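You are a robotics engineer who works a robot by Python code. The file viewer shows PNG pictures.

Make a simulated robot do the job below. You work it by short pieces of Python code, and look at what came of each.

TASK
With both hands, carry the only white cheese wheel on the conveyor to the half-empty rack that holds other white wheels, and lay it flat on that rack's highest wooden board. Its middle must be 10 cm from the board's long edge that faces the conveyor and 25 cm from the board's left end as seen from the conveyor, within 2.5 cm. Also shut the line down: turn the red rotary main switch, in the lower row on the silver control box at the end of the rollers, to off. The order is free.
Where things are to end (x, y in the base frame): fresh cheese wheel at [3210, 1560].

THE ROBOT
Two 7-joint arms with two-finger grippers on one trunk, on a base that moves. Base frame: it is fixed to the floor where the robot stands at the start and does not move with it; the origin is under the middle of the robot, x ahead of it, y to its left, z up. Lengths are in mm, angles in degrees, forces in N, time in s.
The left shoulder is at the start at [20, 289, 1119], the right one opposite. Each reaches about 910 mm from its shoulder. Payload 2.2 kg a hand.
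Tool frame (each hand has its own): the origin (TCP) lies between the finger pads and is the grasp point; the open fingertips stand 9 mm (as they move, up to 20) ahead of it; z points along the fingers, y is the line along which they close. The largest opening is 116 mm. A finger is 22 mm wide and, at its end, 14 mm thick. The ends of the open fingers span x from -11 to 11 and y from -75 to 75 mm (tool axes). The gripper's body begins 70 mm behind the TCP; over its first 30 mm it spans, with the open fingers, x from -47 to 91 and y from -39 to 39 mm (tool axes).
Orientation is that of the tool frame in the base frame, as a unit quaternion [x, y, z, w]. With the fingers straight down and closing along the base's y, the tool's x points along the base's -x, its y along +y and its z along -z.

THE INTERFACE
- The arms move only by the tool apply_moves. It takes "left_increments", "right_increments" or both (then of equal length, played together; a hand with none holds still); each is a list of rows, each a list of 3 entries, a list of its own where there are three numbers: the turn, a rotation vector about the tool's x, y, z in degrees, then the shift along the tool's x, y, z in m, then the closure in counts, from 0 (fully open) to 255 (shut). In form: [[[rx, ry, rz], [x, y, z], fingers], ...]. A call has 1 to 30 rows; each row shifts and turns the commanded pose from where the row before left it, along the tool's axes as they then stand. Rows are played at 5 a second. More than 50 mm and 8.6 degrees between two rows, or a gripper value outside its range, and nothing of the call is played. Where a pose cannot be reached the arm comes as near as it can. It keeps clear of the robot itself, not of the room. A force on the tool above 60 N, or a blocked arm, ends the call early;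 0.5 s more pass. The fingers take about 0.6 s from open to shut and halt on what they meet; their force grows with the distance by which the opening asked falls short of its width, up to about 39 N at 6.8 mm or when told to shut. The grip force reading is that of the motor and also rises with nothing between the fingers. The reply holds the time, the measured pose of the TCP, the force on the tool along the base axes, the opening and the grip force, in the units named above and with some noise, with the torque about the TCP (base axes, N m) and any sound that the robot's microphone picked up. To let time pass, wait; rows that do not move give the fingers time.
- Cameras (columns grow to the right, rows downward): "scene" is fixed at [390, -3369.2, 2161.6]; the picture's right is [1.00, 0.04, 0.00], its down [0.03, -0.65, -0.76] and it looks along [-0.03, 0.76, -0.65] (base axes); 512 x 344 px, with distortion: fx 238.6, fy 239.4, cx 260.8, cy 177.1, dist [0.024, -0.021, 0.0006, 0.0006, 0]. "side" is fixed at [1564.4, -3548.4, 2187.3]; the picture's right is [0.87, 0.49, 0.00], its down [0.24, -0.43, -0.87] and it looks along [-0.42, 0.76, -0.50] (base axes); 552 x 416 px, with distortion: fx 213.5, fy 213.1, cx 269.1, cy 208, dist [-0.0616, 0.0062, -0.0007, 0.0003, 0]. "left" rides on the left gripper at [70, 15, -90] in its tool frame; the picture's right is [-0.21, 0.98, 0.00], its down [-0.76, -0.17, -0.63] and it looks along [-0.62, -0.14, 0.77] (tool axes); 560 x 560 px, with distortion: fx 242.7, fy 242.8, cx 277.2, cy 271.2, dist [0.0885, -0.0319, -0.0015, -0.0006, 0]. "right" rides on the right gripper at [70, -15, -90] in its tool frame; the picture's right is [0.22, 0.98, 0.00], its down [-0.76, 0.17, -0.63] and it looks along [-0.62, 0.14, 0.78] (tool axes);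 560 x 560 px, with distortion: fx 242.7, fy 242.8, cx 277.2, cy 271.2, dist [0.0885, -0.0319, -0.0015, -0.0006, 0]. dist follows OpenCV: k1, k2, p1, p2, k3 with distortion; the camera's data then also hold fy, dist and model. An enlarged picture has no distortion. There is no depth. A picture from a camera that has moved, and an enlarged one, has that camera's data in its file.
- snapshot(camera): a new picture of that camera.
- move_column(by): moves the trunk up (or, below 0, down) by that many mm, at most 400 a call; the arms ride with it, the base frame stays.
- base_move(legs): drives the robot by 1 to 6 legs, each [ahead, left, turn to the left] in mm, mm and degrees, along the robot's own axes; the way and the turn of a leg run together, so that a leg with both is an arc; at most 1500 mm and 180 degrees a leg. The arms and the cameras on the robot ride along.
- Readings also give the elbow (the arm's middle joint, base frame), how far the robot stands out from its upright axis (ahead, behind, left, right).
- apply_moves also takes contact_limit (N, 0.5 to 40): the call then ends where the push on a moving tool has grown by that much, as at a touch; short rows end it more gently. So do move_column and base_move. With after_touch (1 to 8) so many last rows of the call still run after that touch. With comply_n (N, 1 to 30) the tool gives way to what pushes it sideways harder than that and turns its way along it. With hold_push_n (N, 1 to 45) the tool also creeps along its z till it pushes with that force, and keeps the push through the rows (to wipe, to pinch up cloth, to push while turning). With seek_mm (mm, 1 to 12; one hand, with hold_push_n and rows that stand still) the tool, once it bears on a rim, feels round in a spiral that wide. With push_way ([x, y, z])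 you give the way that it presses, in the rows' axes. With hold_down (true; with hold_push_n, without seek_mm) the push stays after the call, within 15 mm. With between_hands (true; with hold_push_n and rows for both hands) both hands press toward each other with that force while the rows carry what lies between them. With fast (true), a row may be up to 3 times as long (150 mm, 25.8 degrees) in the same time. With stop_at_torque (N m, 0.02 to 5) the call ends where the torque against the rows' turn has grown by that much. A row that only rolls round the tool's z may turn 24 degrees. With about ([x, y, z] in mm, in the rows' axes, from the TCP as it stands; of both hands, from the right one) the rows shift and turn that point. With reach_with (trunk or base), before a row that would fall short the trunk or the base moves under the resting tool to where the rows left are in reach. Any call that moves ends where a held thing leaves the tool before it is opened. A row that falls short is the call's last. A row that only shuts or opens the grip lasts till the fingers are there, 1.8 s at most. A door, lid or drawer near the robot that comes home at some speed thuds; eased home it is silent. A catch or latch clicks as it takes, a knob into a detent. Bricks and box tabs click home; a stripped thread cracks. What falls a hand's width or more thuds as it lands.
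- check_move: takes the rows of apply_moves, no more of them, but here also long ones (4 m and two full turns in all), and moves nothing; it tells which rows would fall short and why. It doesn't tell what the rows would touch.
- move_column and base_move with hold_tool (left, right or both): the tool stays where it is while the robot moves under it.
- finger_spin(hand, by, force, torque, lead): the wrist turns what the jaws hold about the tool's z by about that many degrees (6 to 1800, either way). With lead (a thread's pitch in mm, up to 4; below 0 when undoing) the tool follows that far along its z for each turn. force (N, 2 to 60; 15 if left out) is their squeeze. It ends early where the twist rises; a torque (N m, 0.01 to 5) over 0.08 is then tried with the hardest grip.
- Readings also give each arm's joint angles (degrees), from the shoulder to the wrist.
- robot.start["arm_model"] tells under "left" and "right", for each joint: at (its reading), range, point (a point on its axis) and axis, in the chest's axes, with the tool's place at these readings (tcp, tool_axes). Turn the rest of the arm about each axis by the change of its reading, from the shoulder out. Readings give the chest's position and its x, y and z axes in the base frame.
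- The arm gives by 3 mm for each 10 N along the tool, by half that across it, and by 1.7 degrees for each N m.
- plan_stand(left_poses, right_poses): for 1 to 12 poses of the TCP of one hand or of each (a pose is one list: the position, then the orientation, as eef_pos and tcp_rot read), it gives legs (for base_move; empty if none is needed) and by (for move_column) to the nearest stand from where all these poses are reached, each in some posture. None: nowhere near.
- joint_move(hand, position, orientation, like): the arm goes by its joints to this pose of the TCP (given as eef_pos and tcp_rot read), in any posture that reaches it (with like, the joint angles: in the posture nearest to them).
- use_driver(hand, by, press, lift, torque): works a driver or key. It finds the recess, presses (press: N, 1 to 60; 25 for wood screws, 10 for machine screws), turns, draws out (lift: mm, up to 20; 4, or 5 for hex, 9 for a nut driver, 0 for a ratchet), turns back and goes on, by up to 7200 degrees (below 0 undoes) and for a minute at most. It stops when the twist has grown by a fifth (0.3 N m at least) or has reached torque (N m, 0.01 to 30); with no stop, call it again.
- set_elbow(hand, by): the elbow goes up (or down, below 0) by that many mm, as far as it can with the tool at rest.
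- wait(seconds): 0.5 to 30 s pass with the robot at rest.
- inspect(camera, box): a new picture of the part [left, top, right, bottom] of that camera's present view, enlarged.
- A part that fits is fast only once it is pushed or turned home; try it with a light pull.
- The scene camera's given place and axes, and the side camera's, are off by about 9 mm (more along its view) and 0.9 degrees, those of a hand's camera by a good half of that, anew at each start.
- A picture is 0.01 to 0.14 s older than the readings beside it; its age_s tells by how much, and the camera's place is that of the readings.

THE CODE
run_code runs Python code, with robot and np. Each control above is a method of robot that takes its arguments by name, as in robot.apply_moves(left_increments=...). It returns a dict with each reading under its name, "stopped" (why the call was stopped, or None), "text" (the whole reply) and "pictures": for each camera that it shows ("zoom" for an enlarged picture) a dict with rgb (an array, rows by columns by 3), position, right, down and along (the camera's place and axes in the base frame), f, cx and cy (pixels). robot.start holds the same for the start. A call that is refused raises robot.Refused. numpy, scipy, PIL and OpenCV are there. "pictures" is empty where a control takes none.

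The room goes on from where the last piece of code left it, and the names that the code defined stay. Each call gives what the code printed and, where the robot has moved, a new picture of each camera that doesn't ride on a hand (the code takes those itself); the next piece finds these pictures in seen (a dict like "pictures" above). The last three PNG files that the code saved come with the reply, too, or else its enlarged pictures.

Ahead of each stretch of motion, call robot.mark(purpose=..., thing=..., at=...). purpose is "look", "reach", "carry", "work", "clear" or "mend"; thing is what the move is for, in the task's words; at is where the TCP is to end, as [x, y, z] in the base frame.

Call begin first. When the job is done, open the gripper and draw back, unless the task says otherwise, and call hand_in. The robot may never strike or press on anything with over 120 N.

Request:
begin()

```text
The code runs in /workdir/runs/start0.
t: 0.0
left_eef_pos: [498.2, 235.3, 1012.4]
left_tcp_rot: [0.0, 1.0, 0.0, -0.001]
left_force: [-0.5, -1.1, -0.4]
left_wrist_torque: [-0.02, -0.02, -0.01]
left_width: 114.5
left_grip_force: 0.0
left_joint angles: [151.0, -3.2, 5.7, 102.4, 0.1, -48.4, 6.5]
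left_elbow: [220.7, 265.2, 1423.6]
right_eef_pos: [364.2, -168.3, 1058.4]
right_tcp_rot: [-0.001, 1.0, -0.001, 0.0]
right_force: [0.4, 0.6, 0.2]
right_wrist_torque: [0.02, -0.02, 0.01]
right_width: 114.1
right_grip_force: 0.0
right_joint angles: [167.5, 5.2, 25.0, 122.9, -13.3, -48.5, 32.5]
right_elbow: [125.0, -309.2, 1469.3]
trunk travel left (down, up): [-262.0, 228.0]
robot x, y, heading: [0.5, -1.5, 0.1]
stands out: [547.0, 274.0, 349.0, 378.0]
chest position: [4.3, -0.2, 1117.5]
chest axes: [[1.0, 0.0, -0.0034], [0.0, 1.0, 0.0], [0.0034, 0.0, 1.0]]
at 0 s; pictures: scene, side
```

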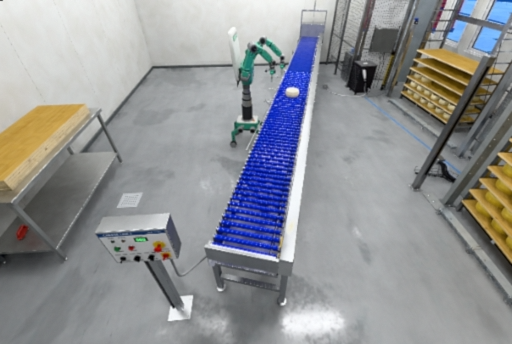

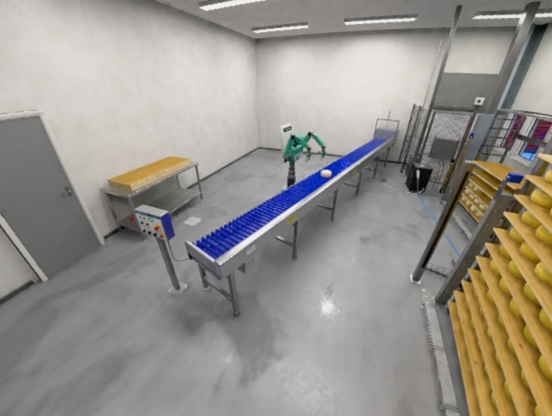

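```python
from PIL import Image
import json
print(robot.start.keys())
for k,v in robot.start.items():
    if k not in('pictures','text'): print(k,v)
for c,p in robot.start['pictures'].items():
    print(c,{k:v for k,v in p.items() if k!='rgb'})
def save(p,name,s=1):
    im=Image.fromarray(np.asarray(p['rgb']).astype(np.uint8))
    if s!=1: im=im.resize((int(im.width*s),int(im.height*s)),Image.LANCZOS)
    im.save(name)
save(robot.start['pictures']['scene'],'a.png',2.5)
save(robot.start['pictures']['side'],'b.png',2.5)
```

```text
dict_keys(['stopped', 'text', 't', 'left_eef_pos', 'left_tcp_rot', 'left_force', 'left_wrist_torque', 'left_width', 'left_grip_force', 'left_joint angles', 'left_elbow', 'right_eef_pos', 'right_tcp_rot', 'right_force', 'right_wrist_torque', 'right_width', 'right_grip_force', 'right_joint angles', 'right_elbow', 'trunk travel left (down, up)', 'robot x, y, heading', 'stands out', 'chest position', 'chest axes', 'pictures', 'arm_model'])
stopped None
t 0.0
left_eef_pos [498.2, 235.3, 1012.4]
left_tcp_rot [0.0, 1.0, 0.0, -0.001]
left_force [-0.5, -1.1, -0.4]
left_wrist_torque [-0.02, -0.02, -0.01]
left_width 114.5
left_grip_force 0.0
left_joint angles [151.0, -3.2, 5.7, 102.4, 0.1, -48.4, 6.5]
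left_elbow [220.7, 265.2, 1423.6]
right_eef_pos [364.2, -168.3, 1058.4]
right_tcp_rot [-0.001, 1.0, -0.001, 0.0]
right_force [0.4, 0.6, 0.2]
right_wrist_torque [0.02, -0.02, 0.01]
right_width 114.1
right_grip_force 0.0
right_joint angles [167.5, 5.2, 25.0, 122.9, -13.3, -48.5, 32.5]
right_elbow [125.0, -309.2, 1469.3]
trunk travel left (down, up) [-262.0, 228.0]
robot x, y, heading [0.5, -1.5, 0.1]
stands out [547.0, 274.0, 349.0, 378.0]
chest position [4.3, -0.2, 1117.5]
chest axes [[1.0, 0.0, -0.0034], [0.0, 1.0, 0.0], [0.0034, 0.0, 1.0]]
arm_model {'left': {'at': [151.04, -3.21, 5.67, 102.36, 0.06, -48.39, 6.47], 'range': [[-66.0, 170.0], [-23.0, 147.0], [-147.0, 147.0], [2.0, 144.0], [-164.0, 164.0], [-115.0, 115.0], [-172.0, 172.0]], 'point': [[16.2, 215.6, 1.1], [16.2, 288.5, 1.1], [68.7, 282.4, 96.7], [218.3, 265.0, 304.5], [319.1, 253.6, 257.1], [489.7, 234.3, 106.3], [490.0, 234.3, 51.3]], 'axis': [[0.0, -1.0, 0.0], [-0.8766, 0.0, 0.4813], [-0.4805, 0.0561, -0.8752], [0.1134, 0.9935, 0.0014], [-0.7466, 0.0843, 0.6599], [-0.1128, -0.9936, -0.0007], [-0.0056, 0.0, 1.0]], 'slides': [False, False, False, False, False, False, False], 'tcp': [490.8, 234.3, -101.3], 'tool_axes': [[-1.0, 0.0, -0.0056], [0.0, 1.0, 0.0], [0.0056, 0.0, -1.0]]}, 'right': {'at': [167.52, 5.16, 25.04, 122.9, -13.27, -48.45, 32.5], 'range': [[-66.0, 170.0], [-23.0, 147.0], [-147.0, 147.0], [2.0, 144.0], [-164.0, 164.0], [-115.0, 115.0], [-172.0, 172.0]], 'point': [[16.2, -215.7, 1.1], [16.2, -288.6, 1.1], [39.4, -298.5, 107.3], [121.3, -308.2, 350.4], [210.3, -260.1, 302.4], [355.4, -168.0, 151.8], [355.7, -168.0, 96.8]], 'axis': [[0.0, -1.0, 0.0], [0.9771, 0.0, -0.2129], [0.212, -0.09, 0.9731], [-0.3962, 0.9023, 0.1698], [0.6349, 0.4028, -0.6593], [0.5379, -0.843, 0.0029], [0.0059, 0.0004, -1.0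]], 'slides': [False, False, False, False, False, False, False], 'tcp': [356.6, -168.0, -55.8], 'tool_axes': [[-1.0, -0.0007, -0.0059], [-0.0007, 1.0, 0.0004], [0.0059, 0.0004, -1.0]]}}
scene {'position': array([  390. , -3369.2,  2161.6]), 'right': array([0.9992, 0.0392, 0.    ]), 'down': array([ 0.0256, -0.6527, -0.7572]), 'along': array([-0.0297,  0.7566, -0.6532]), 'f': 238.6, 'cx': 260.8, 'cy': 177.1, 'fy': 239.4, 'dist': array([ 0.024 , -0.021 ,  0.0006,  0.0006,  0.    ]), 'model': 'radial', 'age_s': 0.053}
right {'position': array([ 294.4, -183.1, 1149.7]), 'right': array([-2.162e-01,  9.763e-01,  4.000e-04]), 'down': array([0.7563, 0.1673, 0.6324]), 'along': array([ 0.6174,  0.137 , -0.7746]), 'f': 242.7, 'cx': 277.2, 'cy': 271.2, 'fy': 242.8, 'dist': array([ 0.0885, -0.0319, -0.0015, -0.0006,  0.    ]), 'model': 'radial', 'age_s': 0.048}
left {'position': array([ 427.5,  249.3, 1100.8]), 'right': array([ 0.2145,  0.9767, -0.0011]), 'down': array([ 0.7574, -0.1657,  0.6317]), 'along': array([ 0.6167, -0.1364, -0.7752]), 'f': 242.7, 'cx': 277.2, 'cy': 271.2, 'fy': 242.8, 'dist': array([ 0.0885, -0.0319, -0.0015, -0.0006,  0.    ]), 'model': 'radial', 'age_s': 0.036}
side {'position': array([ 1564.4, -3548.4,  2187.3]), 'right': array([0.8717, 0.49  , 0.    ]), 'down': array([ 0.244 , -0.4341, -0.8672]), 'along': array([-0.425 ,  0.7559, -0.498 ]), 'f': 213.5, 'cx': 269.1, 'cy': 208.0, 'fy': 213.1, 'dist': array([-0.0616,  0.0062, -0.0007,  0.0003,  0.    ]), 'model': 'radial', 'age_s': 0.09}
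at 0 s; pictures: a.png, b.png
```

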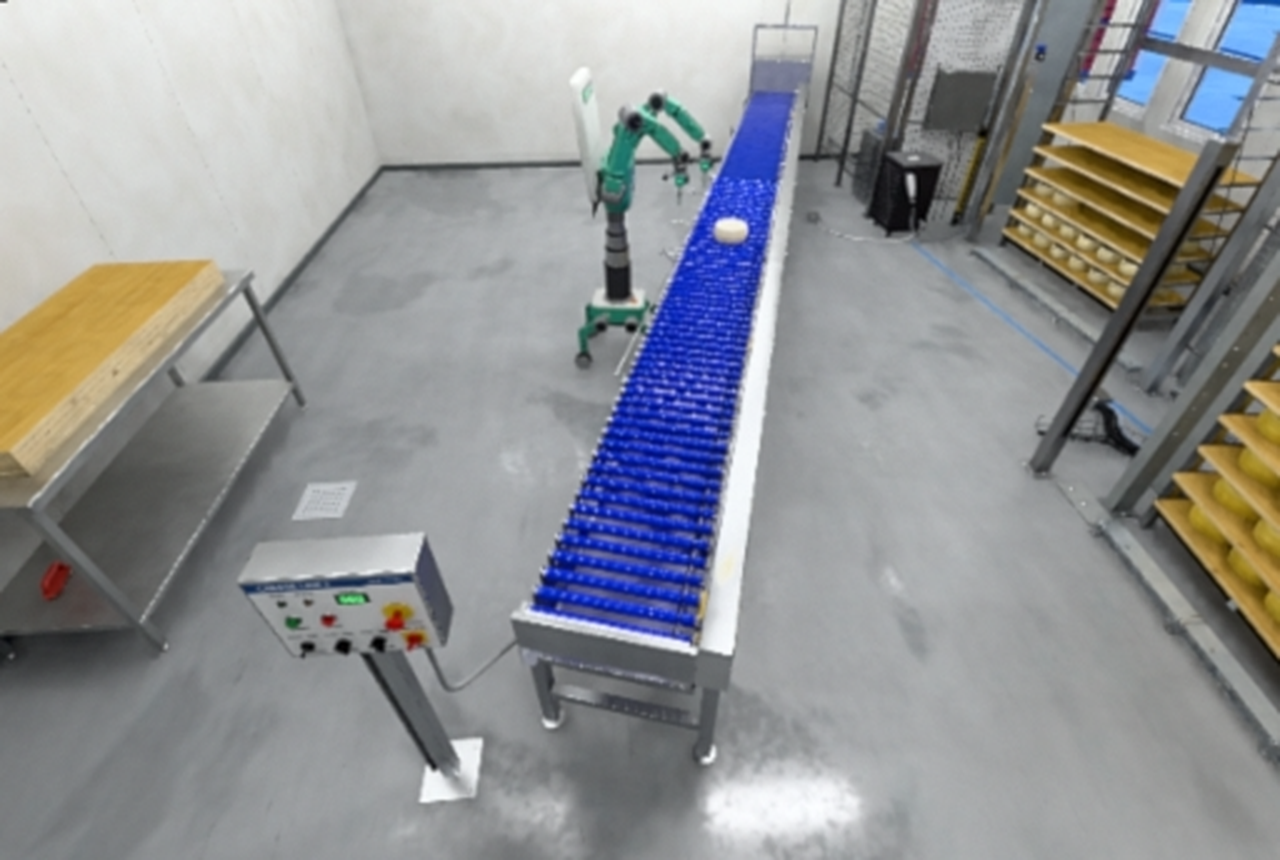

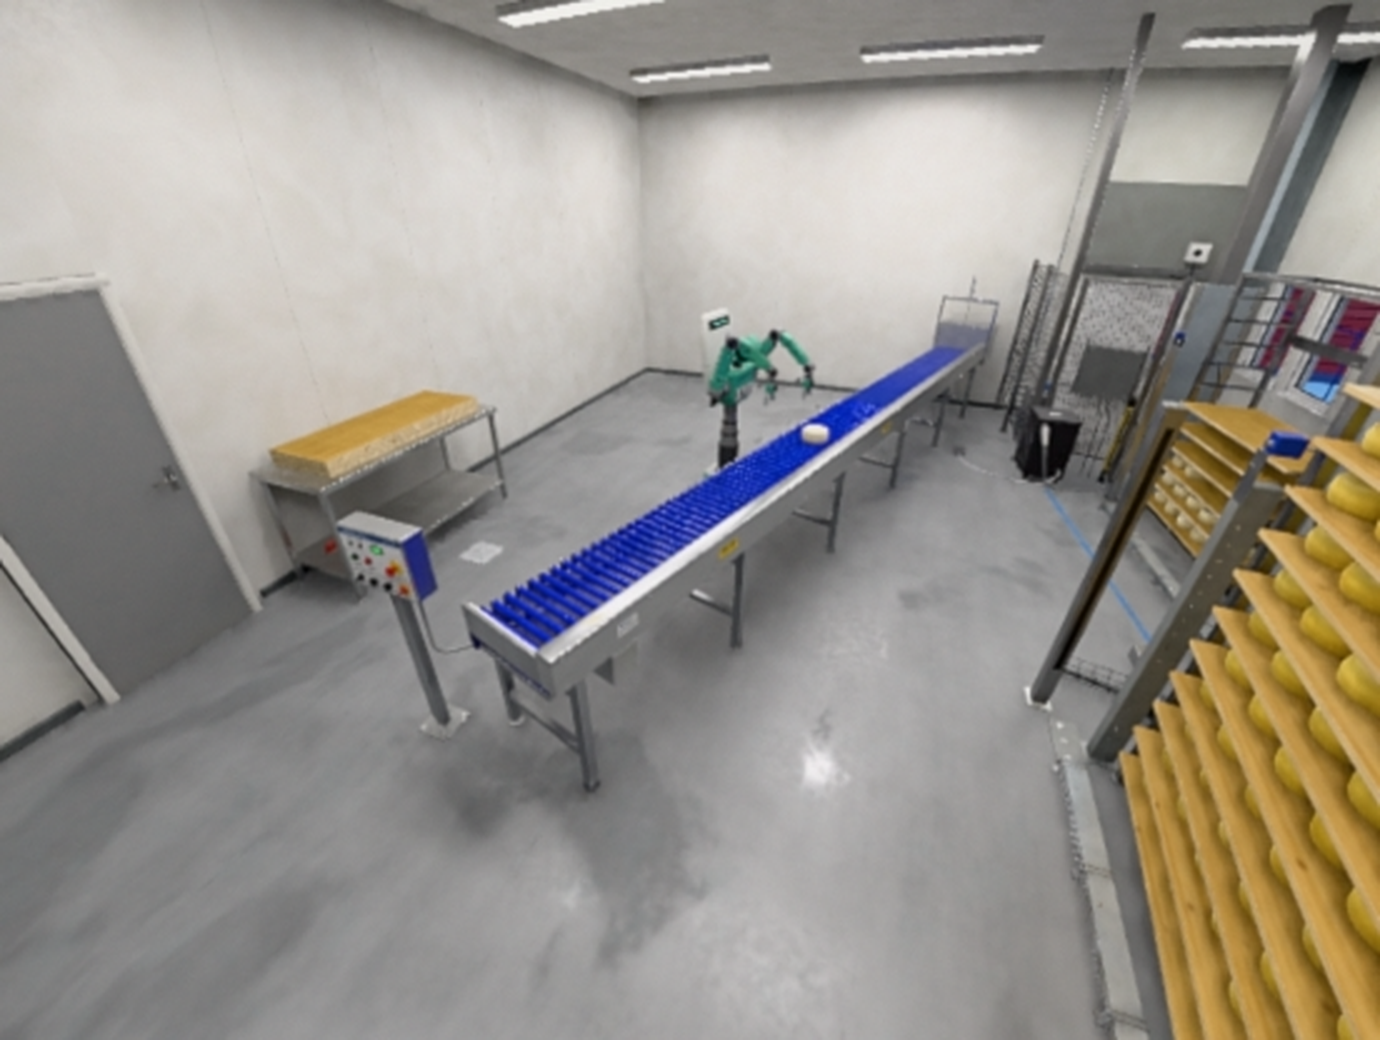

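```python
Z={}
def insp(cam,box,name):
    r=robot.inspect(camera=cam,box=box)
    p=r['pictures']['zoom']; Z[name]=p
    save(p,name+'.png')
    print(name,p['rgb'].shape,{k:(np.round(v,4).tolist() if hasattr(v,'shape') else v) for k,v in p.items() if k!='rgb'})
    return p
insp('scene',[90,205,190,275],'box_s')
insp('scene',[262,65,322,115],'wheel_s')
insp('scene',[390,35,512,135],'rack_s')
```

```text
box_s (346, 512, 3) {'position': [390.0, -3369.2, 2161.6], 'right': [0.9992, 0.0392, 0.0], 'down': [0.0256, -0.6527, -0.7572], 'along': [-0.0297, 0.7566, -0.6532], 'f': 1186.7, 'cx': 853.7, 'cy': -137.1, 'age_s': 0.053}
wheel_s (346, 512, 3) {'position': [390.0, -3369.2, 2161.6], 'right': [0.9992, 0.0392, 0.0], 'down': [0.0256, -0.6527, -0.7572], 'along': [-0.0297, 0.7566, -0.6532], 'f': 1662.2, 'cx': 39.4, 'cy': 775.6, 'age_s': 0.053}
rack_s (346, 512, 3) {'position': [390.0, -3369.2, 2161.6], 'right': [0.9992, 0.0392, 0.0], 'down': [0.0256, -0.6527, -0.7572], 'along': [-0.0297, 0.7566, -0.6532], 'f': 811.8, 'cx': -393.8, 'cy': 487.7, 'age_s': 0.053}
at 0 s; pictures: box_s.png, wheel_s.png, rack_s.png
```

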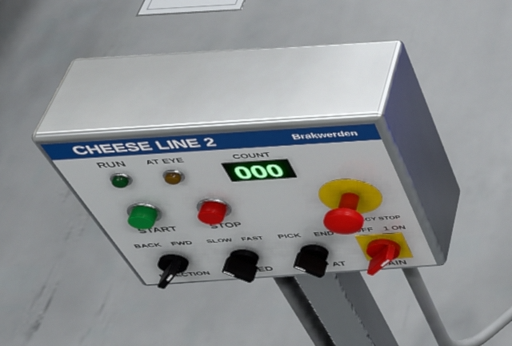

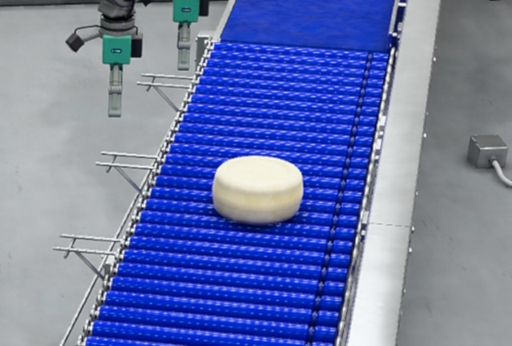

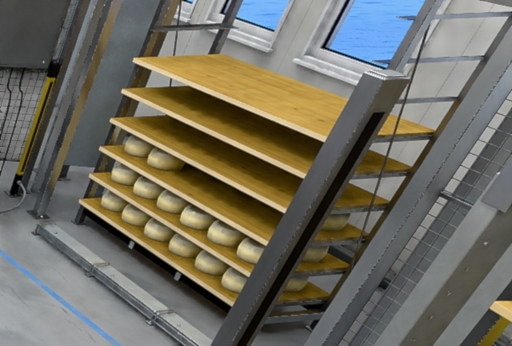

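```python
insp('scene',[148,238,182,266],'sw_s')
insp('side',[305,155,350,190],'wheel_d')
insp('side',[445,140,552,230],'rack_d')
```

```text
sw_s (346, 512, 3) {'position': [390.0, -3369.2, 2161.6], 'right': [0.9992, 0.0392, 0.0], 'down': [0.0256, -0.6527, -0.7572], 'along': [-0.0297, 0.7566, -0.6532], 'f': 2966.9, 'cx': 1441.9, 'cy': -751.0, 'age_s': 0.053}
wheel_d (417, 552, 3) {'position': [1564.4, -3548.4, 2187.3], 'right': [0.8717, 0.49, 0.0], 'down': [0.244, -0.4341, -0.8672], 'along': [-0.425, 0.7559, -0.498], 'f': 2497.2, 'cx': -413.5, 'cy': 628.5, 'age_s': 0.09}
rack_d (417, 552, 3) {'position': [1564.4, -3548.4, 2187.3], 'right': [0.8717, 0.49, 0.0], 'down': [0.244, -0.4341, -0.8672], 'along': [-0.425, 0.7559, -0.498], 'f': 881.5, 'cx': -758.2, 'cy': 313.9, 'age_s': 0.09}
at 0 s; pictures: sw_s.png, wheel_d.png, rack_d.png
```

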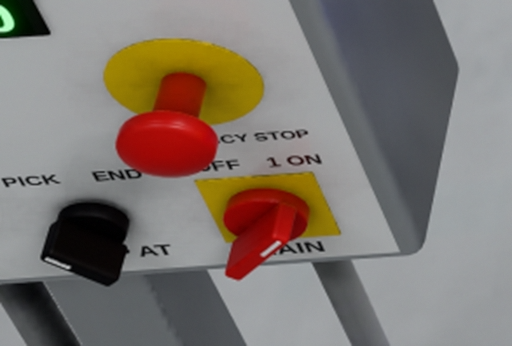

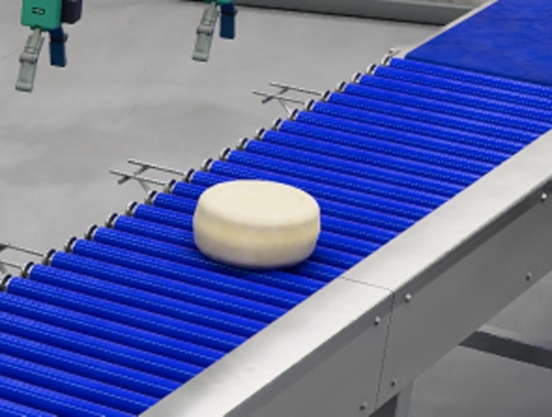

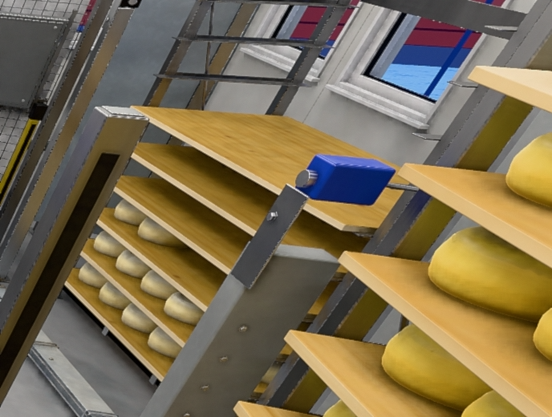

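```python
insp('side',[128,198,184,246],'box_d')
for c in ('left','right'):
    p=robot.snapshot(camera=c)['pictures'][c]; Z[c+'0']=p; save(p,c+'0.png',1.5)
```

```text
box_d (417, 552, 3) {'position': [1564.4, -3548.4, 2187.3], 'right': [0.8717, 0.49, 0.0], 'down': [0.244, -0.4341, -0.8672], 'along': [-0.425, 0.7559, -0.498], 'f': 1799.0, 'cx': 1250.9, 'cy': 85.8, 'age_s': 0.09}
at 0 s; pictures: box_d.png, left0.png, right0.png
```

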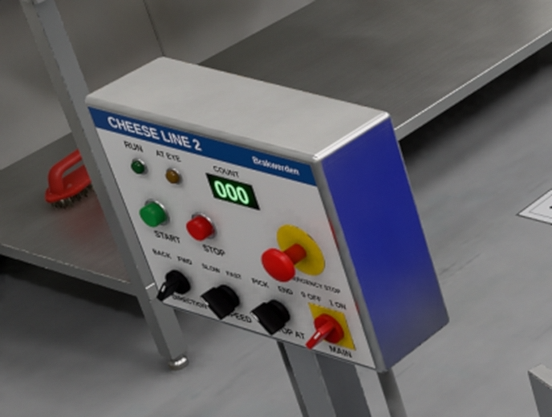

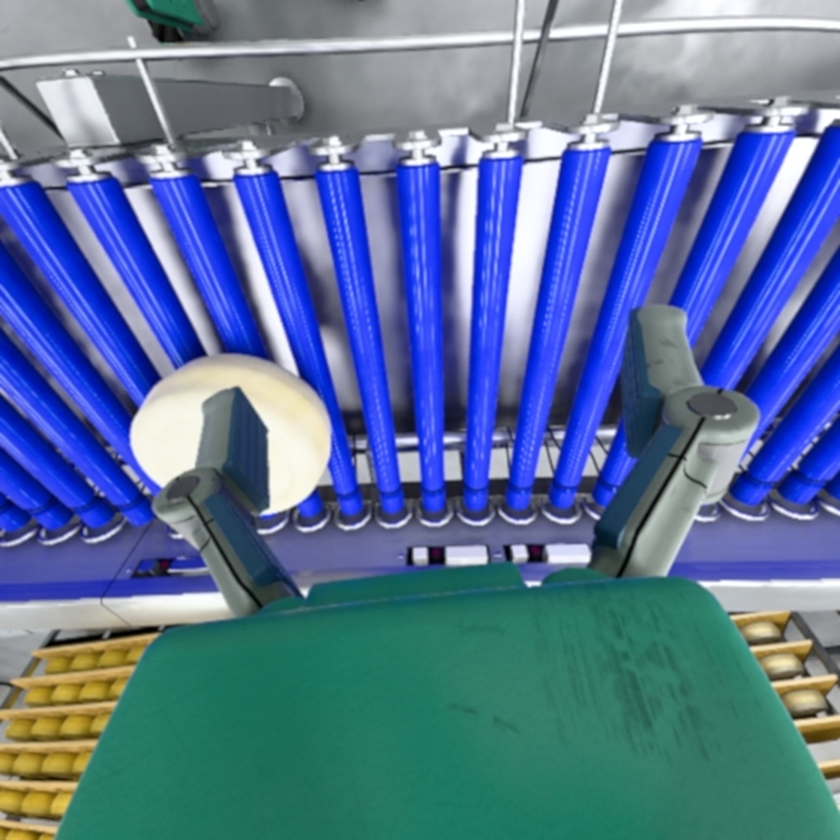

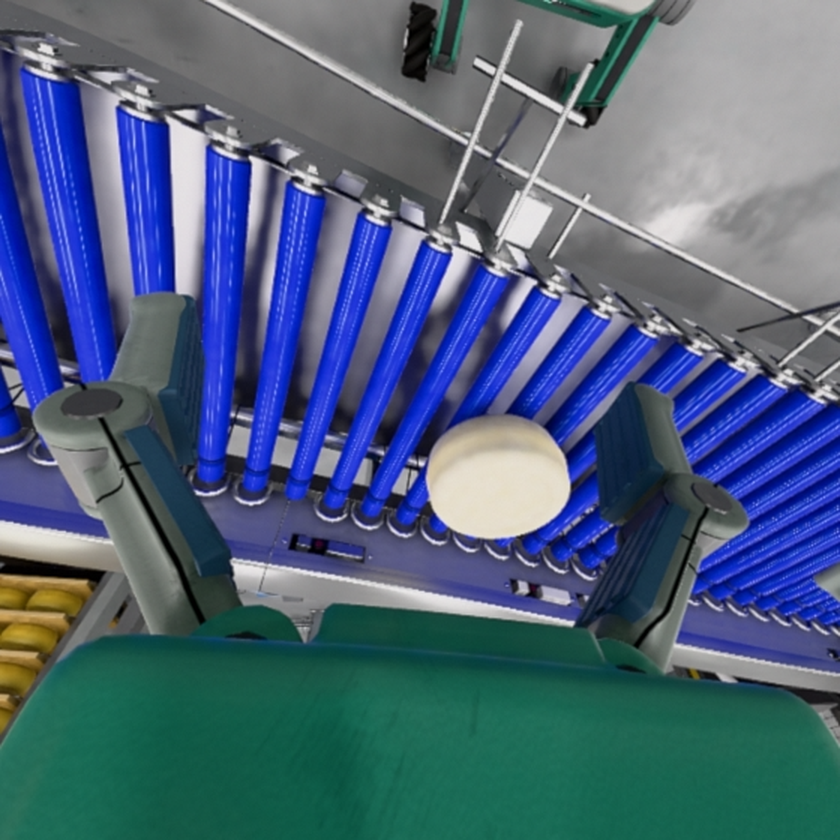

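```python
import cv2
from scipy.spatial.transform import Rotation as Rot
from scipy.optimize import least_squares
np.set_printoptions(suppress=True,precision=2,linewidth=160)
def Kd(p):
    K=np.array([[p['f'],0,p['cx']],[0,p.get('fy',p['f']),p['cy']],[0,0,1.]])
    d=np.array(p['dist'],float) if 'dist' in p and p['dist'] is not None else np.zeros(5)
    return K,d
def RM(p): return np.array([p['right'],p['down'],p['along']],float)
def ray(p,uv):
    K,d=Kd(p)
    n=cv2.undistortPointsIter(np.array([[uv]],float),K,d,None,None,(3,100,1e-9))[0,0]
    v=RM(p).T@np.array([n[0],n[1],1.]); return np.array(p['position'],float),v/np.linalg.norm(v)
def proj(p,X):
    K,d=Kd(p); X=np.atleast_2d(np.array(X,float))
    c=(X-np.array(p['position']))@RM(p).T
    return cv2.projectPoints(c,np.zeros(3),np.zeros(3),K,d)[0][:,0]
def tri(*obs):
    A=np.zeros((3,3));b=np.zeros(3);rs=[]
    for p,uv in obs:
        o,v=ray(p,uv);M=np.eye(3)-np.outer(v,v);A+=M;b+=M@o;rs.append((o,M))
    X=np.linalg.solve(A,b)
    return X,[round(float(np.linalg.norm(M@(X-o))),1) for o,M in rs]
def onz(p,uv,z):
    o,v=ray(p,uv);return o+v*(z-o[2])/v[2]
SC=robot.start['pictures']['scene'];SD=robot.start['pictures']['side']
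print('wheel top',tri((Z['wheel_s'],(258,174)),(Z['wheel_d'],(257,203))))
print('wheel top hands',tri((Z['left0'],(230/1.5,440/1.5)),(Z['right0'],(498/1.5,485/1.5))))
print('box top front-left',tri((Z['box_s'],(35,136)),(Z['box_d'],(88,98))))
print('box top front-right',tri((Z['box_s'],(381,114)),(Z['box_d'],(316,159))))
print('box top back-right',tri((Z['box_s'],(401,42)),(Z['box_d'],(388,114))))
print('box top back-left',tri((Z['box_s'],(76,60)),(Z['box_d'],(162,58))))
print('box bottom front-right',tri((Z['box_s'],(440,264)),(Z['box_d'],(382,371))))
print('estop',tri((Z['box_s'],(343,221)),(Z['box_d'],(278,265))))
print('rack top front-left',tri((Z['rack_s'],(133,58)),(Z['rack_d'],(131,107))))
print('rack top back-left',tri((Z['rack_s'],(226,54)),(Z['rack_d'],(285,116))))
print('rack top back-right',tri((Z['rack_s'],(434,131)),(Z['rack_d'],(450,220))))
for n,X in (('L',robot.start['left_eef_pos']),('R',robot.start['right_eef_pos'])):
    print(n,proj(Z['wheel_s'],X),proj(Z['wheel_d'],X))
```

```text
wheel top (array([703.06,   9.76, 884.52]), [6.2, 6.2])
wheel top hands (array([647.41,   8.63, 834.51]), [4.6, 4.6])
box top front-left (array([ -499.92, -2640.94,  1130.91]), [5.5, 5.5])
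box top front-right (array([ -143.67, -2601.79,  1135.37]), [5.5, 5.5])
box top back-right (array([ -155.53, -2500.68,  1135.41]), [6.6, 6.6])
box top back-left (array([ -508.59, -2542.49,  1134.6 ]), [4.7, 4.7])
box bottom front-right (array([ -148.8 , -2599.53,   836.31]), [7.2, 7.2])
estop (array([ -207.41, -2645.05,   997.58]), [6.5, 6.5])
rack top front-left (array([3101.04, 1683.33, 1039.25]), [8.5, 8.5])
rack top back-left (array([3560.97, 1635.79, 1077.74]), [12.2, 12.2])
rack top back-right (array([3266.3 , -179.07, 1238.96]), [20.3, 20.3])
L [[158.71  67.73]] [[178.79  62.36]]
R [[ 92.12 112.16]] [[ 6.48 90.71]]
at 0 s; pictures: none, as the robot has not moved
```

```python
insp('scene',[240,30,300,90],'rob_s')
insp('side',[280,122,340,167],'rob_d')
insp('scene',[220,105,280,155],'base_s')
for n in('rob_s','rob_d','base_s'): save(Z[n],n+'.png',2)
```

```text
rob_s (346, 512, 3) {'position': [390.0, -3369.2, 2161.6], 'right': [0.9992, 0.0392, 0.0], 'down': [0.0256, -0.6527, -0.7572], 'along': [-0.0297, 0.7566, -0.6532], 'f': 1390.7, 'cx': 202.6, 'cy': 850.1, 'age_s': 0.053}
rob_d (417, 552, 3) {'position': [1564.4, -3548.4, 2187.3], 'right': [0.8717, 0.49, 0.0], 'down': [0.244, -0.4341, -0.8672], 'along': [-0.425, 0.7559, -0.498], 'f': 1918.1, 'cx': -96.9, 'cy': 786.8, 'age_s': 0.09}
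base_s (346, 512, 3) {'position': [390.0, -3369.2, 2161.6], 'right': [0.9992, 0.0392, 0.0], 'down': [0.0256, -0.6527, -0.7572], 'along': [-0.0297, 0.7566, -0.6532], 'f': 1656.6, 'cx': 330.8, 'cy': 498.1, 'age_s': 0.053}
at 0 s; pictures: rob_s.png, rob_d.png, base_s.png
```

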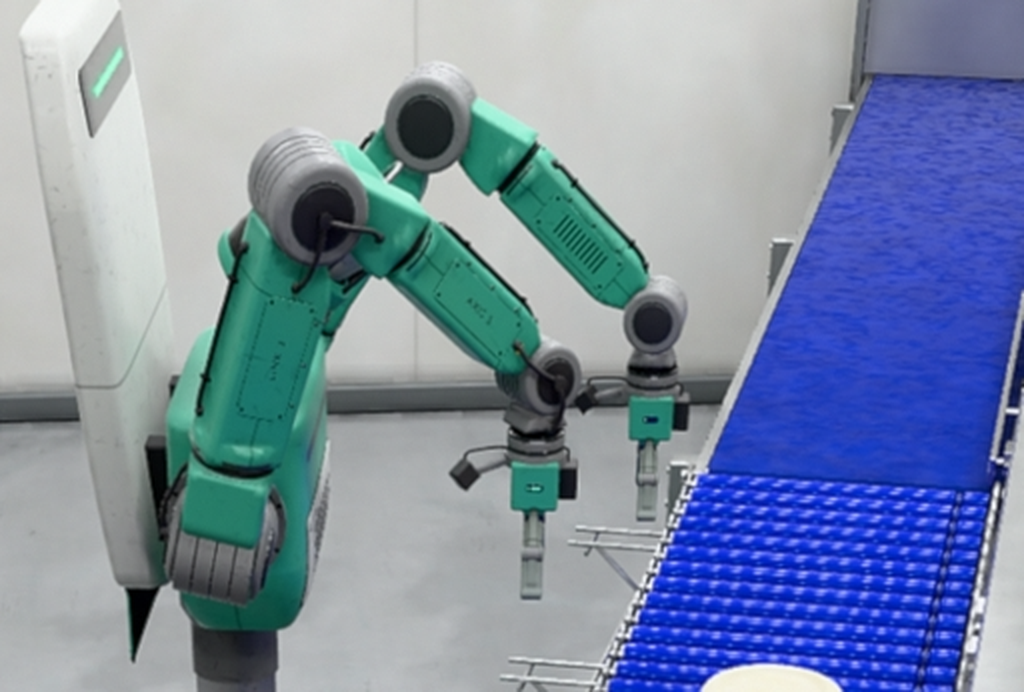

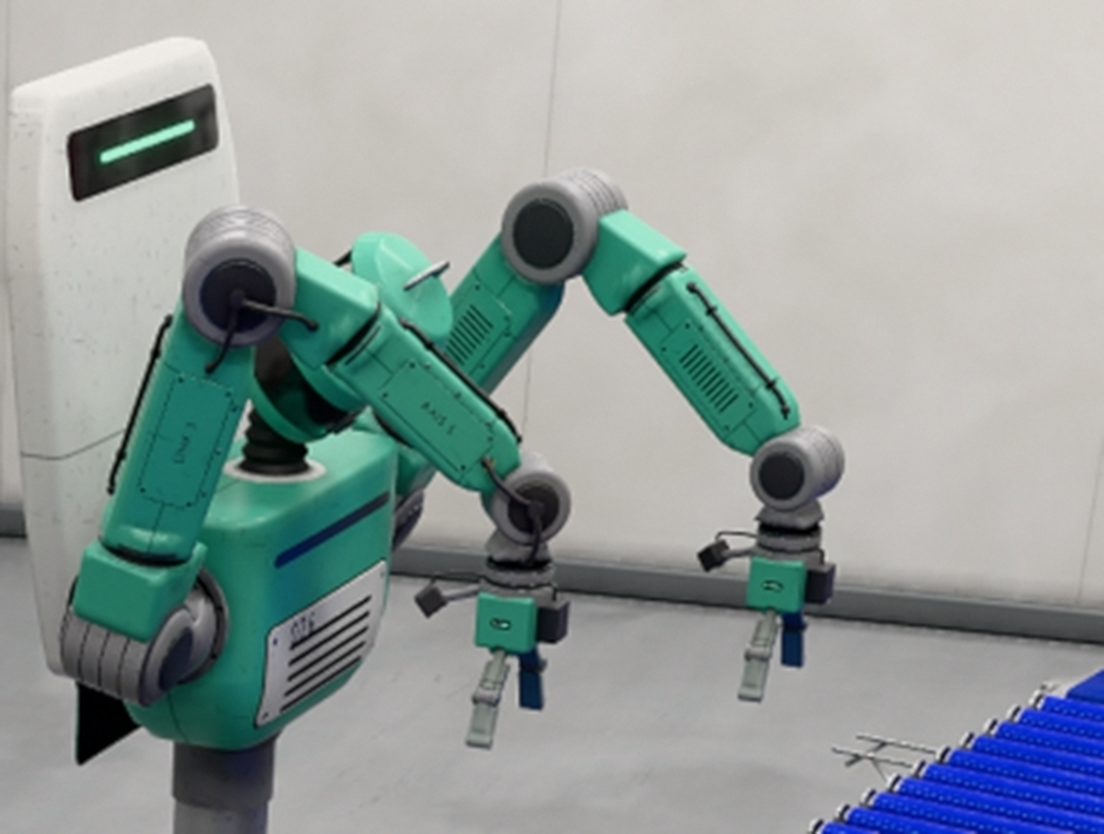

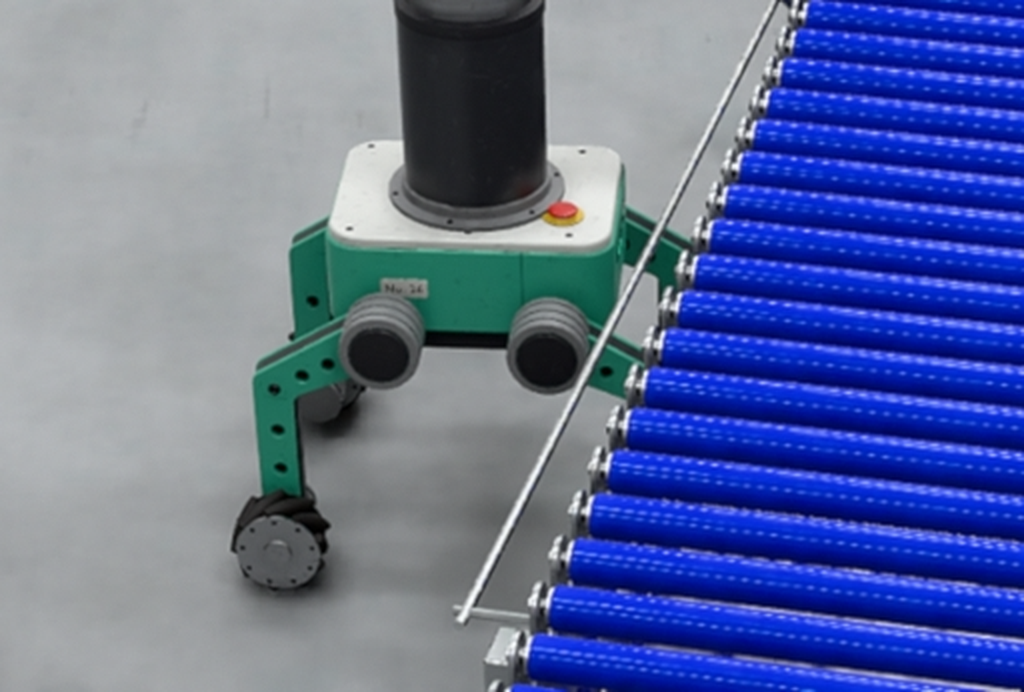

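```python
def insq(cam,box,name,s=2):
    p=robot.inspect(camera=cam,box=box)['pictures']['zoom']; Z[name]=p; save(p,name+'.png',s); return p
def pair(a,b,name):
    A=Z[a]['rgb'];B=Z[b]['rgb'];h=max(A.shape[0],B.shape[0])
    im=np.zeros((h,600+B.shape[1],3),np.uint8);im[:A.shape[0],:A.shape[1]]=A;im[:B.shape[0],600:]=B
    Image.fromarray(im).save(name)
insq('scene',[95,145,175,215],'dr_s');insq('side',[165,185,225,235],'dr_d')
insq('scene',[385,140,485,230],'po_s');insq('side',[395,245,475,325],'po_d')
insq('scene',[370,75,490,180],'bump_s')
pair('dr_s','dr_d','p1.png');pair('po_s','po_d','p2.png')
```

```text
at 0 s; pictures: bump_s.png, p1.png, p2.png
```

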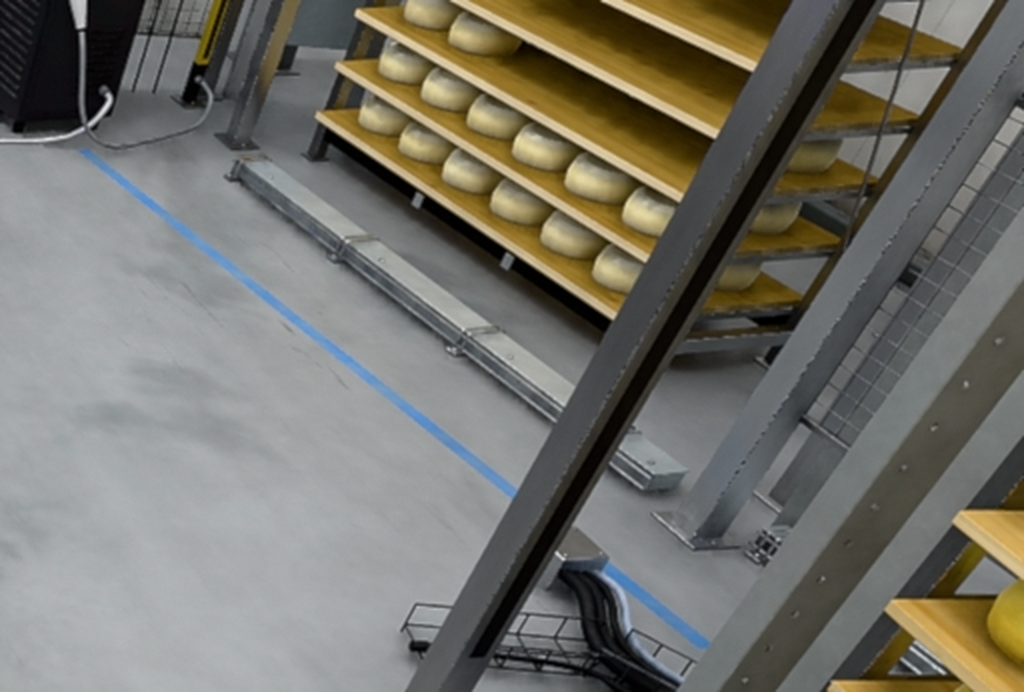

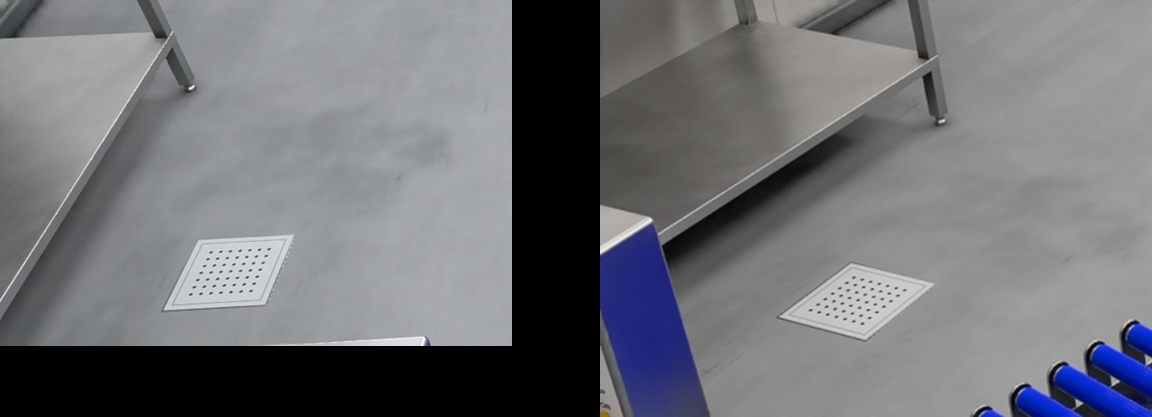

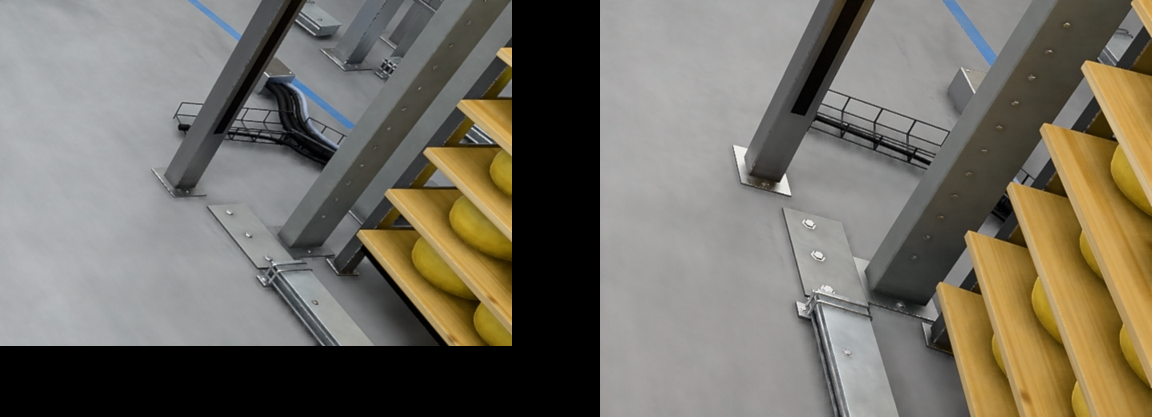

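```python
def corr(p,c):
    q=dict(p);R=Rot.from_rotvec(np.radians(c[:3])).as_matrix()
    for k in('right','down','along'): q[k]=R@np.array(p[k])
    q['position']=np.array(p['position'])+c[3:6];return q
L0=np.array(robot.start['left_eef_pos']);R0=np.array(robot.start['right_eef_pos'])
known=[('rob_s',(265.5,299),R0+[0,-68,-9]),('rob_s',(323,259.5),L0+[0,-68,-9]),
 ('rob_d',(239.5,373),R0+[0,-68,-9]),('rob_d',(265,353.5),R0+[0,58,-9]),('rob_d',(375,349.5),L0+[0,-68,-9]),('rob_d',(396,332),L0+[0,58,-9])]
ties=[(('box_s',(35,136)),('box_d',(88,98)),None),(('box_s',(381,114)),('box_d',(316,159)),None),(('box_s',(401,42)),('box_d',(388,114)),None),
(('box_s',(76,60)),('box_d',(162,58)),None),(('box_s',(440,264)),('box_d',(382,371)),None),(('rack_s',(133,58)),('rack_d',(131,107)),None),
(('dr_s',(198,240)),('dr_d',(252,263)),2),(('dr_s',(294,235)),('dr_d',(335,284)),2),(('dr_s',(163,311)),('dr_d',(178,317)),2),(('dr_s',(268,305)),('dr_d',(265,341)),2),
(('po_s',(153,169)),('po_d',(133,146)),8),(('po_s',(173,196)),('po_d',(141,181)),8),(('po_s',(208,206)),('po_d',(183,208)),8),(('po_s',(359,231)),('po_d',(340,283)),None),(('po_s',(426,149)),('po_d',(411,184)),None),
(('wheel_s',(258,174)),('wheel_d',(257,203)),None)]
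def cam(n,c): return corr(Z[n],c[:6] if n.endswith('_s') else c[6:])
def res(c):
    r=[]
    for n,uv,X in known:
        p=cam(n,c); r+=list((proj(p,X)[0]-uv)/p['f']*1000/0.8)
    for a,b,z in ties:
        pa,pb=cam(a[0],c),cam(b[0],c);X,_=tri((pa,a[1]),(pb,b[1]))
        r+=list((proj(pa,X)[0]-a[1])/pa['f']*1000)+list((proj(pb,X)[0]-b[1])/pb['f']*1000)
        if z is not None: r.append((X[2]-z)/5)
    r+=list(c/np.array([.6,.6,.6,7,7,7]*2))
    return np.array(r)
s=least_squares(res,np.zeros(12),x_scale=[1,1,1,10,10,10]*2,diff_step=None);CC=s.x;print(CC,s.fun)
C=lambda n:cam(n,CC)
for a,b,z in ties: print(a,tri((C(a[0]),a[1]),(C(b[0]),b[1])))
Z['full_s']=SC;Z['full_d']=SD
def ortho(p,z,x0,x1,y0,y1,res,grid=500):
    xs=np.arange(x0,x1,res);ys=np.arange(y1,y0,-res);X,Y=np.meshgrid(xs,ys)
    P=np.stack([X.ravel(),Y.ravel(),np.full(X.size,z)],1).astype(float)
    c=(P-p['position'])@RM(p).T;K,d=Kd(p)
    x=c[:,0]/c[:,2];y=c[:,1]/c[:,2];r2=x*x+y*y;k=1+d[0]*r2+d[1]*r2*r2
    u=K[0,0]*(x*k+2*d[2]*x*y+d[3]*(r2+2*x*x))+K[0,2];v=K[1,1]*(y*k+d[2]*(r2+2*y*y)+2*d[3]*x*y)+K[1,2]
    bad=(c[:,2]<=0)|(r2>3.2);u[bad]=-9
    im=cv2.remap(np.asarray(p['rgb']).astype(np.uint8),u.reshape(X.shape).astype(np.float32),v.reshape(X.shape).astype(np.float32),cv2.INTER_CUBIC)
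    for gx in range(int(np.ceil(x0/grid)*grid),int(x1),grid):
        i=int((gx-x0)/res);cv2.line(im,(i,0),(i,im.shape[0]),(255,0,0),1);cv2.putText(im,str(gx),(i+2,12),0,.4,(255,255,0))
    for gy in range(int(np.ceil(y0/grid)*grid),int(y1),grid):
        j=int((y1-gy)/res);cv2.line(im,(0,j),(im.shape[1],j),(255,0,0),1);cv2.putText(im,str(gy),(2,j-2),0,.4,(255,255,0))
    return im
Image.fromarray(ortho(C('full_s'),0,-2800,4000,-4000,3500,7)).save('m1.png')
Image.fromarray(ortho(C('full_d'),0,-2800,4000,-5000,2500,7)).save('m2.png')
```

```text
[-0.48  0.03  0.85  3.31 -0.42  3.82 -0.49  0.31  0.56 -4.17 -2.95 -6.79] [ 0.52 -0.72  0.3  -0.52  0.12  0.03 -0.69  0.77  0.21 -0.1  -0.86  0.52  0.07 -0.07 -0.05  0.08 -0.19  0.74  0.28 -0.34  0.08 -0.3  -0.17  0.21 -0.08  0.34
  0.12 -0.12  0.11 -0.33 -0.21  0.22 -0.35  1.01  0.43 -1.07 -0.    0.11 -0.01 -0.03 -1.56 -0.06  0.36  0.08 -0.2  -0.17 -0.01  0.13  0.   -0.04 -0.13 -0.17
  0.73  0.26 -0.44  2.04 -0.07  0.15 -0.03 -0.12  0.69  0.01 -0.37 -0.25  0.45 -0.3  -0.07  0.15 -0.03 -0.12  0.04 -0.01 -0.32 -0.22  0.43 -0.02 -0.15 -0.14
  0.22 -0.03  0.08 -0.07 -0.05 -0.81  0.04  1.41  0.47 -0.06  0.55 -0.82  0.51  0.93 -0.6  -0.42 -0.97]
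('box_s', (35, 136)) (array([ -495.3 , -2678.14,  1141.46]), [0.1, 0.1])
('box_s', (381, 114)) (array([ -145.68, -2633.93,  1142.99]), [0.9, 0.9])
('box_s', (401, 42)) (array([ -158.61, -2534.2 ,  1142.34]), [0.4, 0.4])
('box_s', (76, 60)) (array([ -504.78, -2581.23,  1144.58]), [0.4, 0.4])
('box_s', (440, 264)) (array([ -151.64, -2634.01,   846.74]), [0.5, 0.5])
('rack_s', (133, 58)) (array([3066.75, 1783.58,  969.73]), [4.1, 4.1])
('dr_s', (198, 240)) (array([-1475.08, -1310.23,    -5.8 ]), [0.3, 0.3])
('dr_s', (294, 235)) (array([-1230.09, -1287.06,     1.17]), [1.1, 1.1])
('dr_s', (163, 311)) (array([-1436.46, -1556.83,     1.36]), [0.3, 0.3])
('dr_s', (268, 305)) (array([-1183.03, -1536.  ,    12.19]), [2.1, 2.1])
('po_s', (153, 169)) (array([2204.4 , -952.56,   11.44]), [0.5, 0.5])
('po_s', (173, 196)) (array([ 2222.49, -1075.87,     6.5 ]), [1.2, 1.2])
('po_s', (208, 206)) (array([ 2314.75, -1121.68,     8.18]), [0.4, 0.4])
('po_s', (359, 231)) (array([ 2531.66, -1405.92,   204.68]), [0.9, 0.9])
('po_s', (426, 149)) (array([ 2534.75, -1406.5 ,   523.  ]), [0.4, 0.4])
('wheel_s', (258, 174)) (array([655.36,  -2.69, 854.83]), [0.3, 0.3])
at 0 s; pictures: m1.png, m2.png
```

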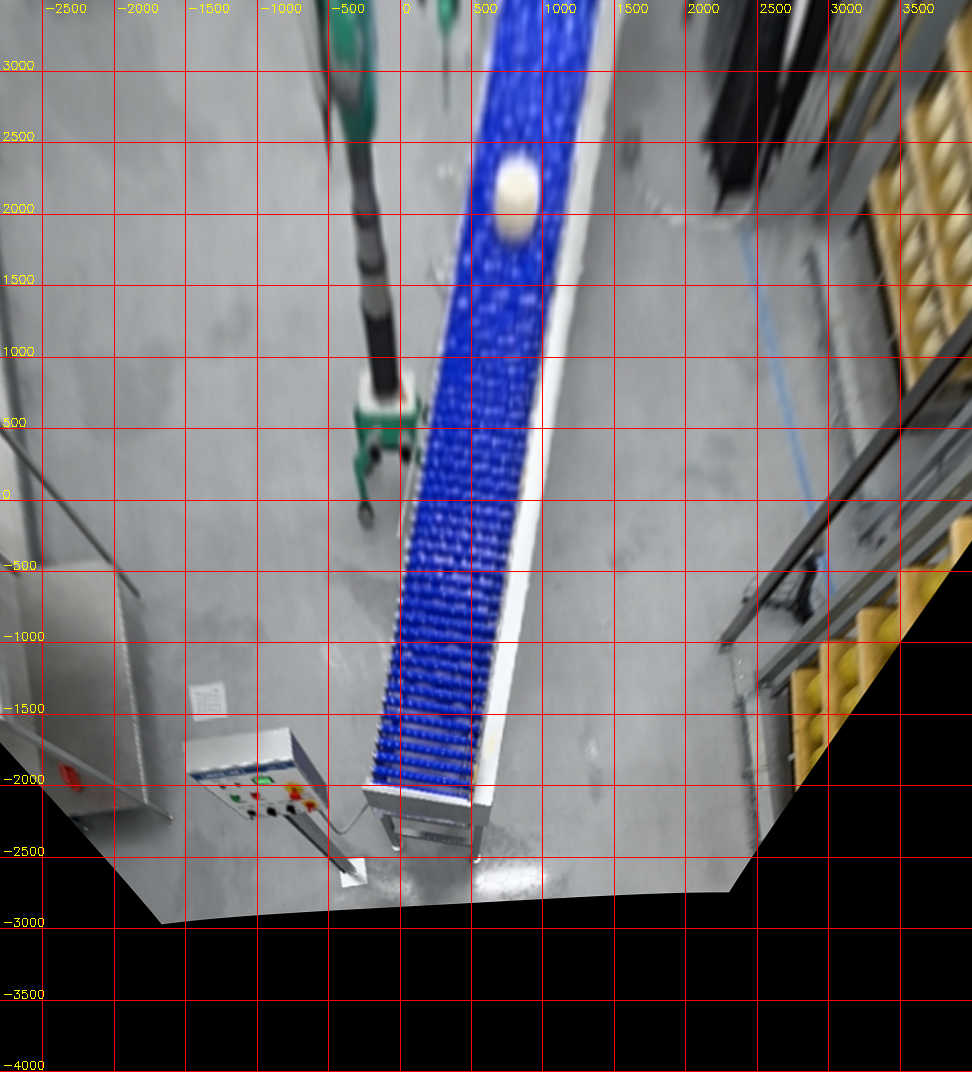

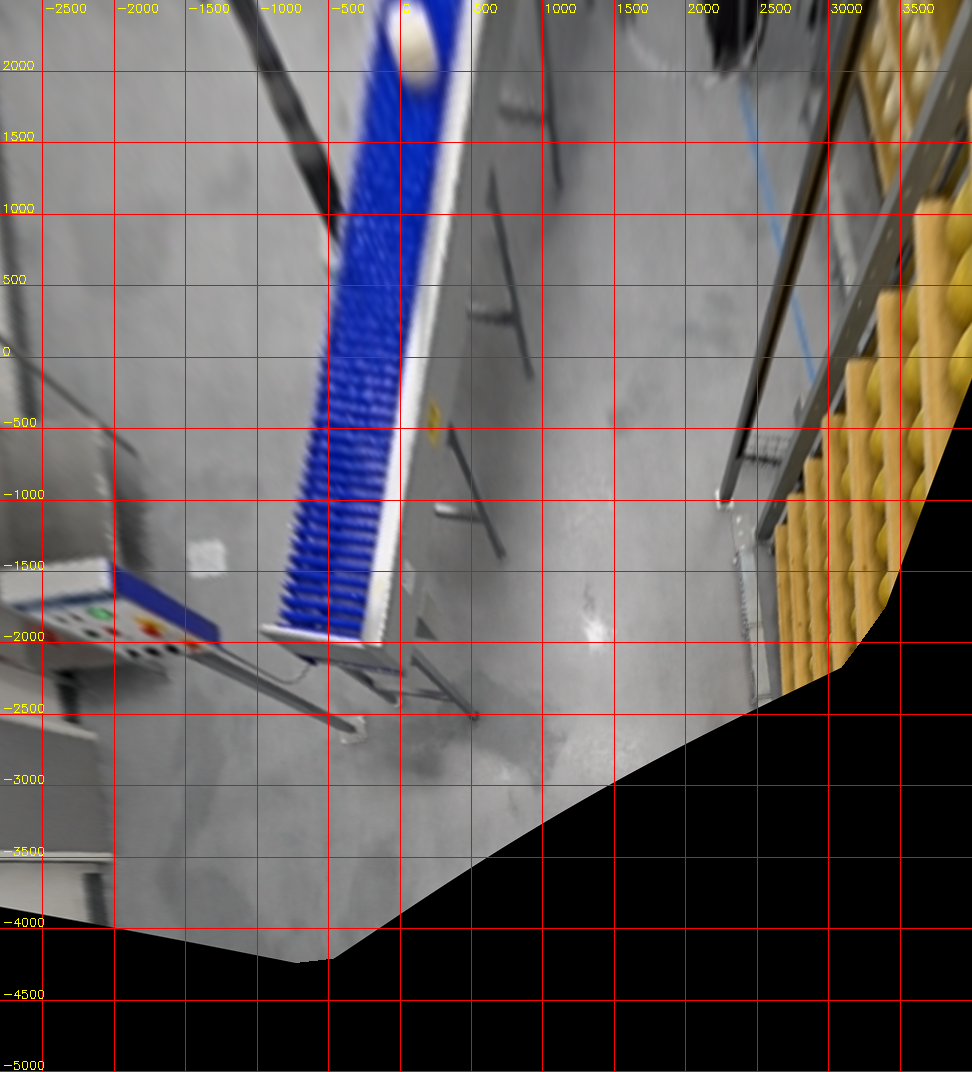

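```python
insq('side',[150,222,176,244],'sw_d'); insq('scene',[195,225,310,315],'end_s');insq('side',[175,225,265,325],'end_d')
pair('end_s','end_d','p1.png')
save(Z['sw_s'],'sw_s.png',2)
b=C('bump_s')
for n,uv in dict(foot1=(228,179),foot2=(331,260),foot3=(448,351),end=(643,492),end2=(680,488),leg=(308,158),blue0=(86,151),blue1=(513,493),post=(228,147),cable=(110,148),blk=(18,130),tray=(410,650)).items(): print(n,onz(b,np.array(uv)/2,0))
r=C('rack_s')
for z in (950,970,990):
    print(z,[onz(r,uv,z) for uv in ((133,58),(226,54),(325,135),(434,131))])
```

```text
foot1 [2807.75 1650.69    0.  ]
foot2 [2919.44 1090.23    0.  ]
foot3 [3028.06  562.75    0.  ]
end [3196.62  -95.18    0.  ]
end2 [3294.18  -73.27    0.  ]
leg [3127.78 1831.41    0.  ]
blue0 [2409.93 1850.49    0.  ]
blue1 [2884.5  -115.84    0.  ]
post [2893.93 1908.36    0.  ]
cable [2496.83 1879.5     0.  ]
blk [2225.56 2015.94    0.  ]
tray [2391.74 -720.97    0.  ]
950 [array([3120.14, 1887.28,  950.  ]), array([3694.95, 2004.91,  950.  ]), array([3408.11,  580.02,  950.  ]), array([3933.86,  661.61,  950.  ])]
970 [array([3075.27, 1800.78,  970.  ]), array([3640.62, 1916.47,  970.  ]), array([3358.51,  515.03,  970.  ]), array([3875.6 ,  595.27,  970.  ])]
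990 [array([3030.39, 1714.27,  990.  ]), array([3586.29, 1828.04,  990.  ]), array([3308.9 ,  450.04,  990.  ]), array([3817.34,  528.94,  990.  ])]
at 0 s; pictures: end_d.png, p1.png, sw_s.png
```

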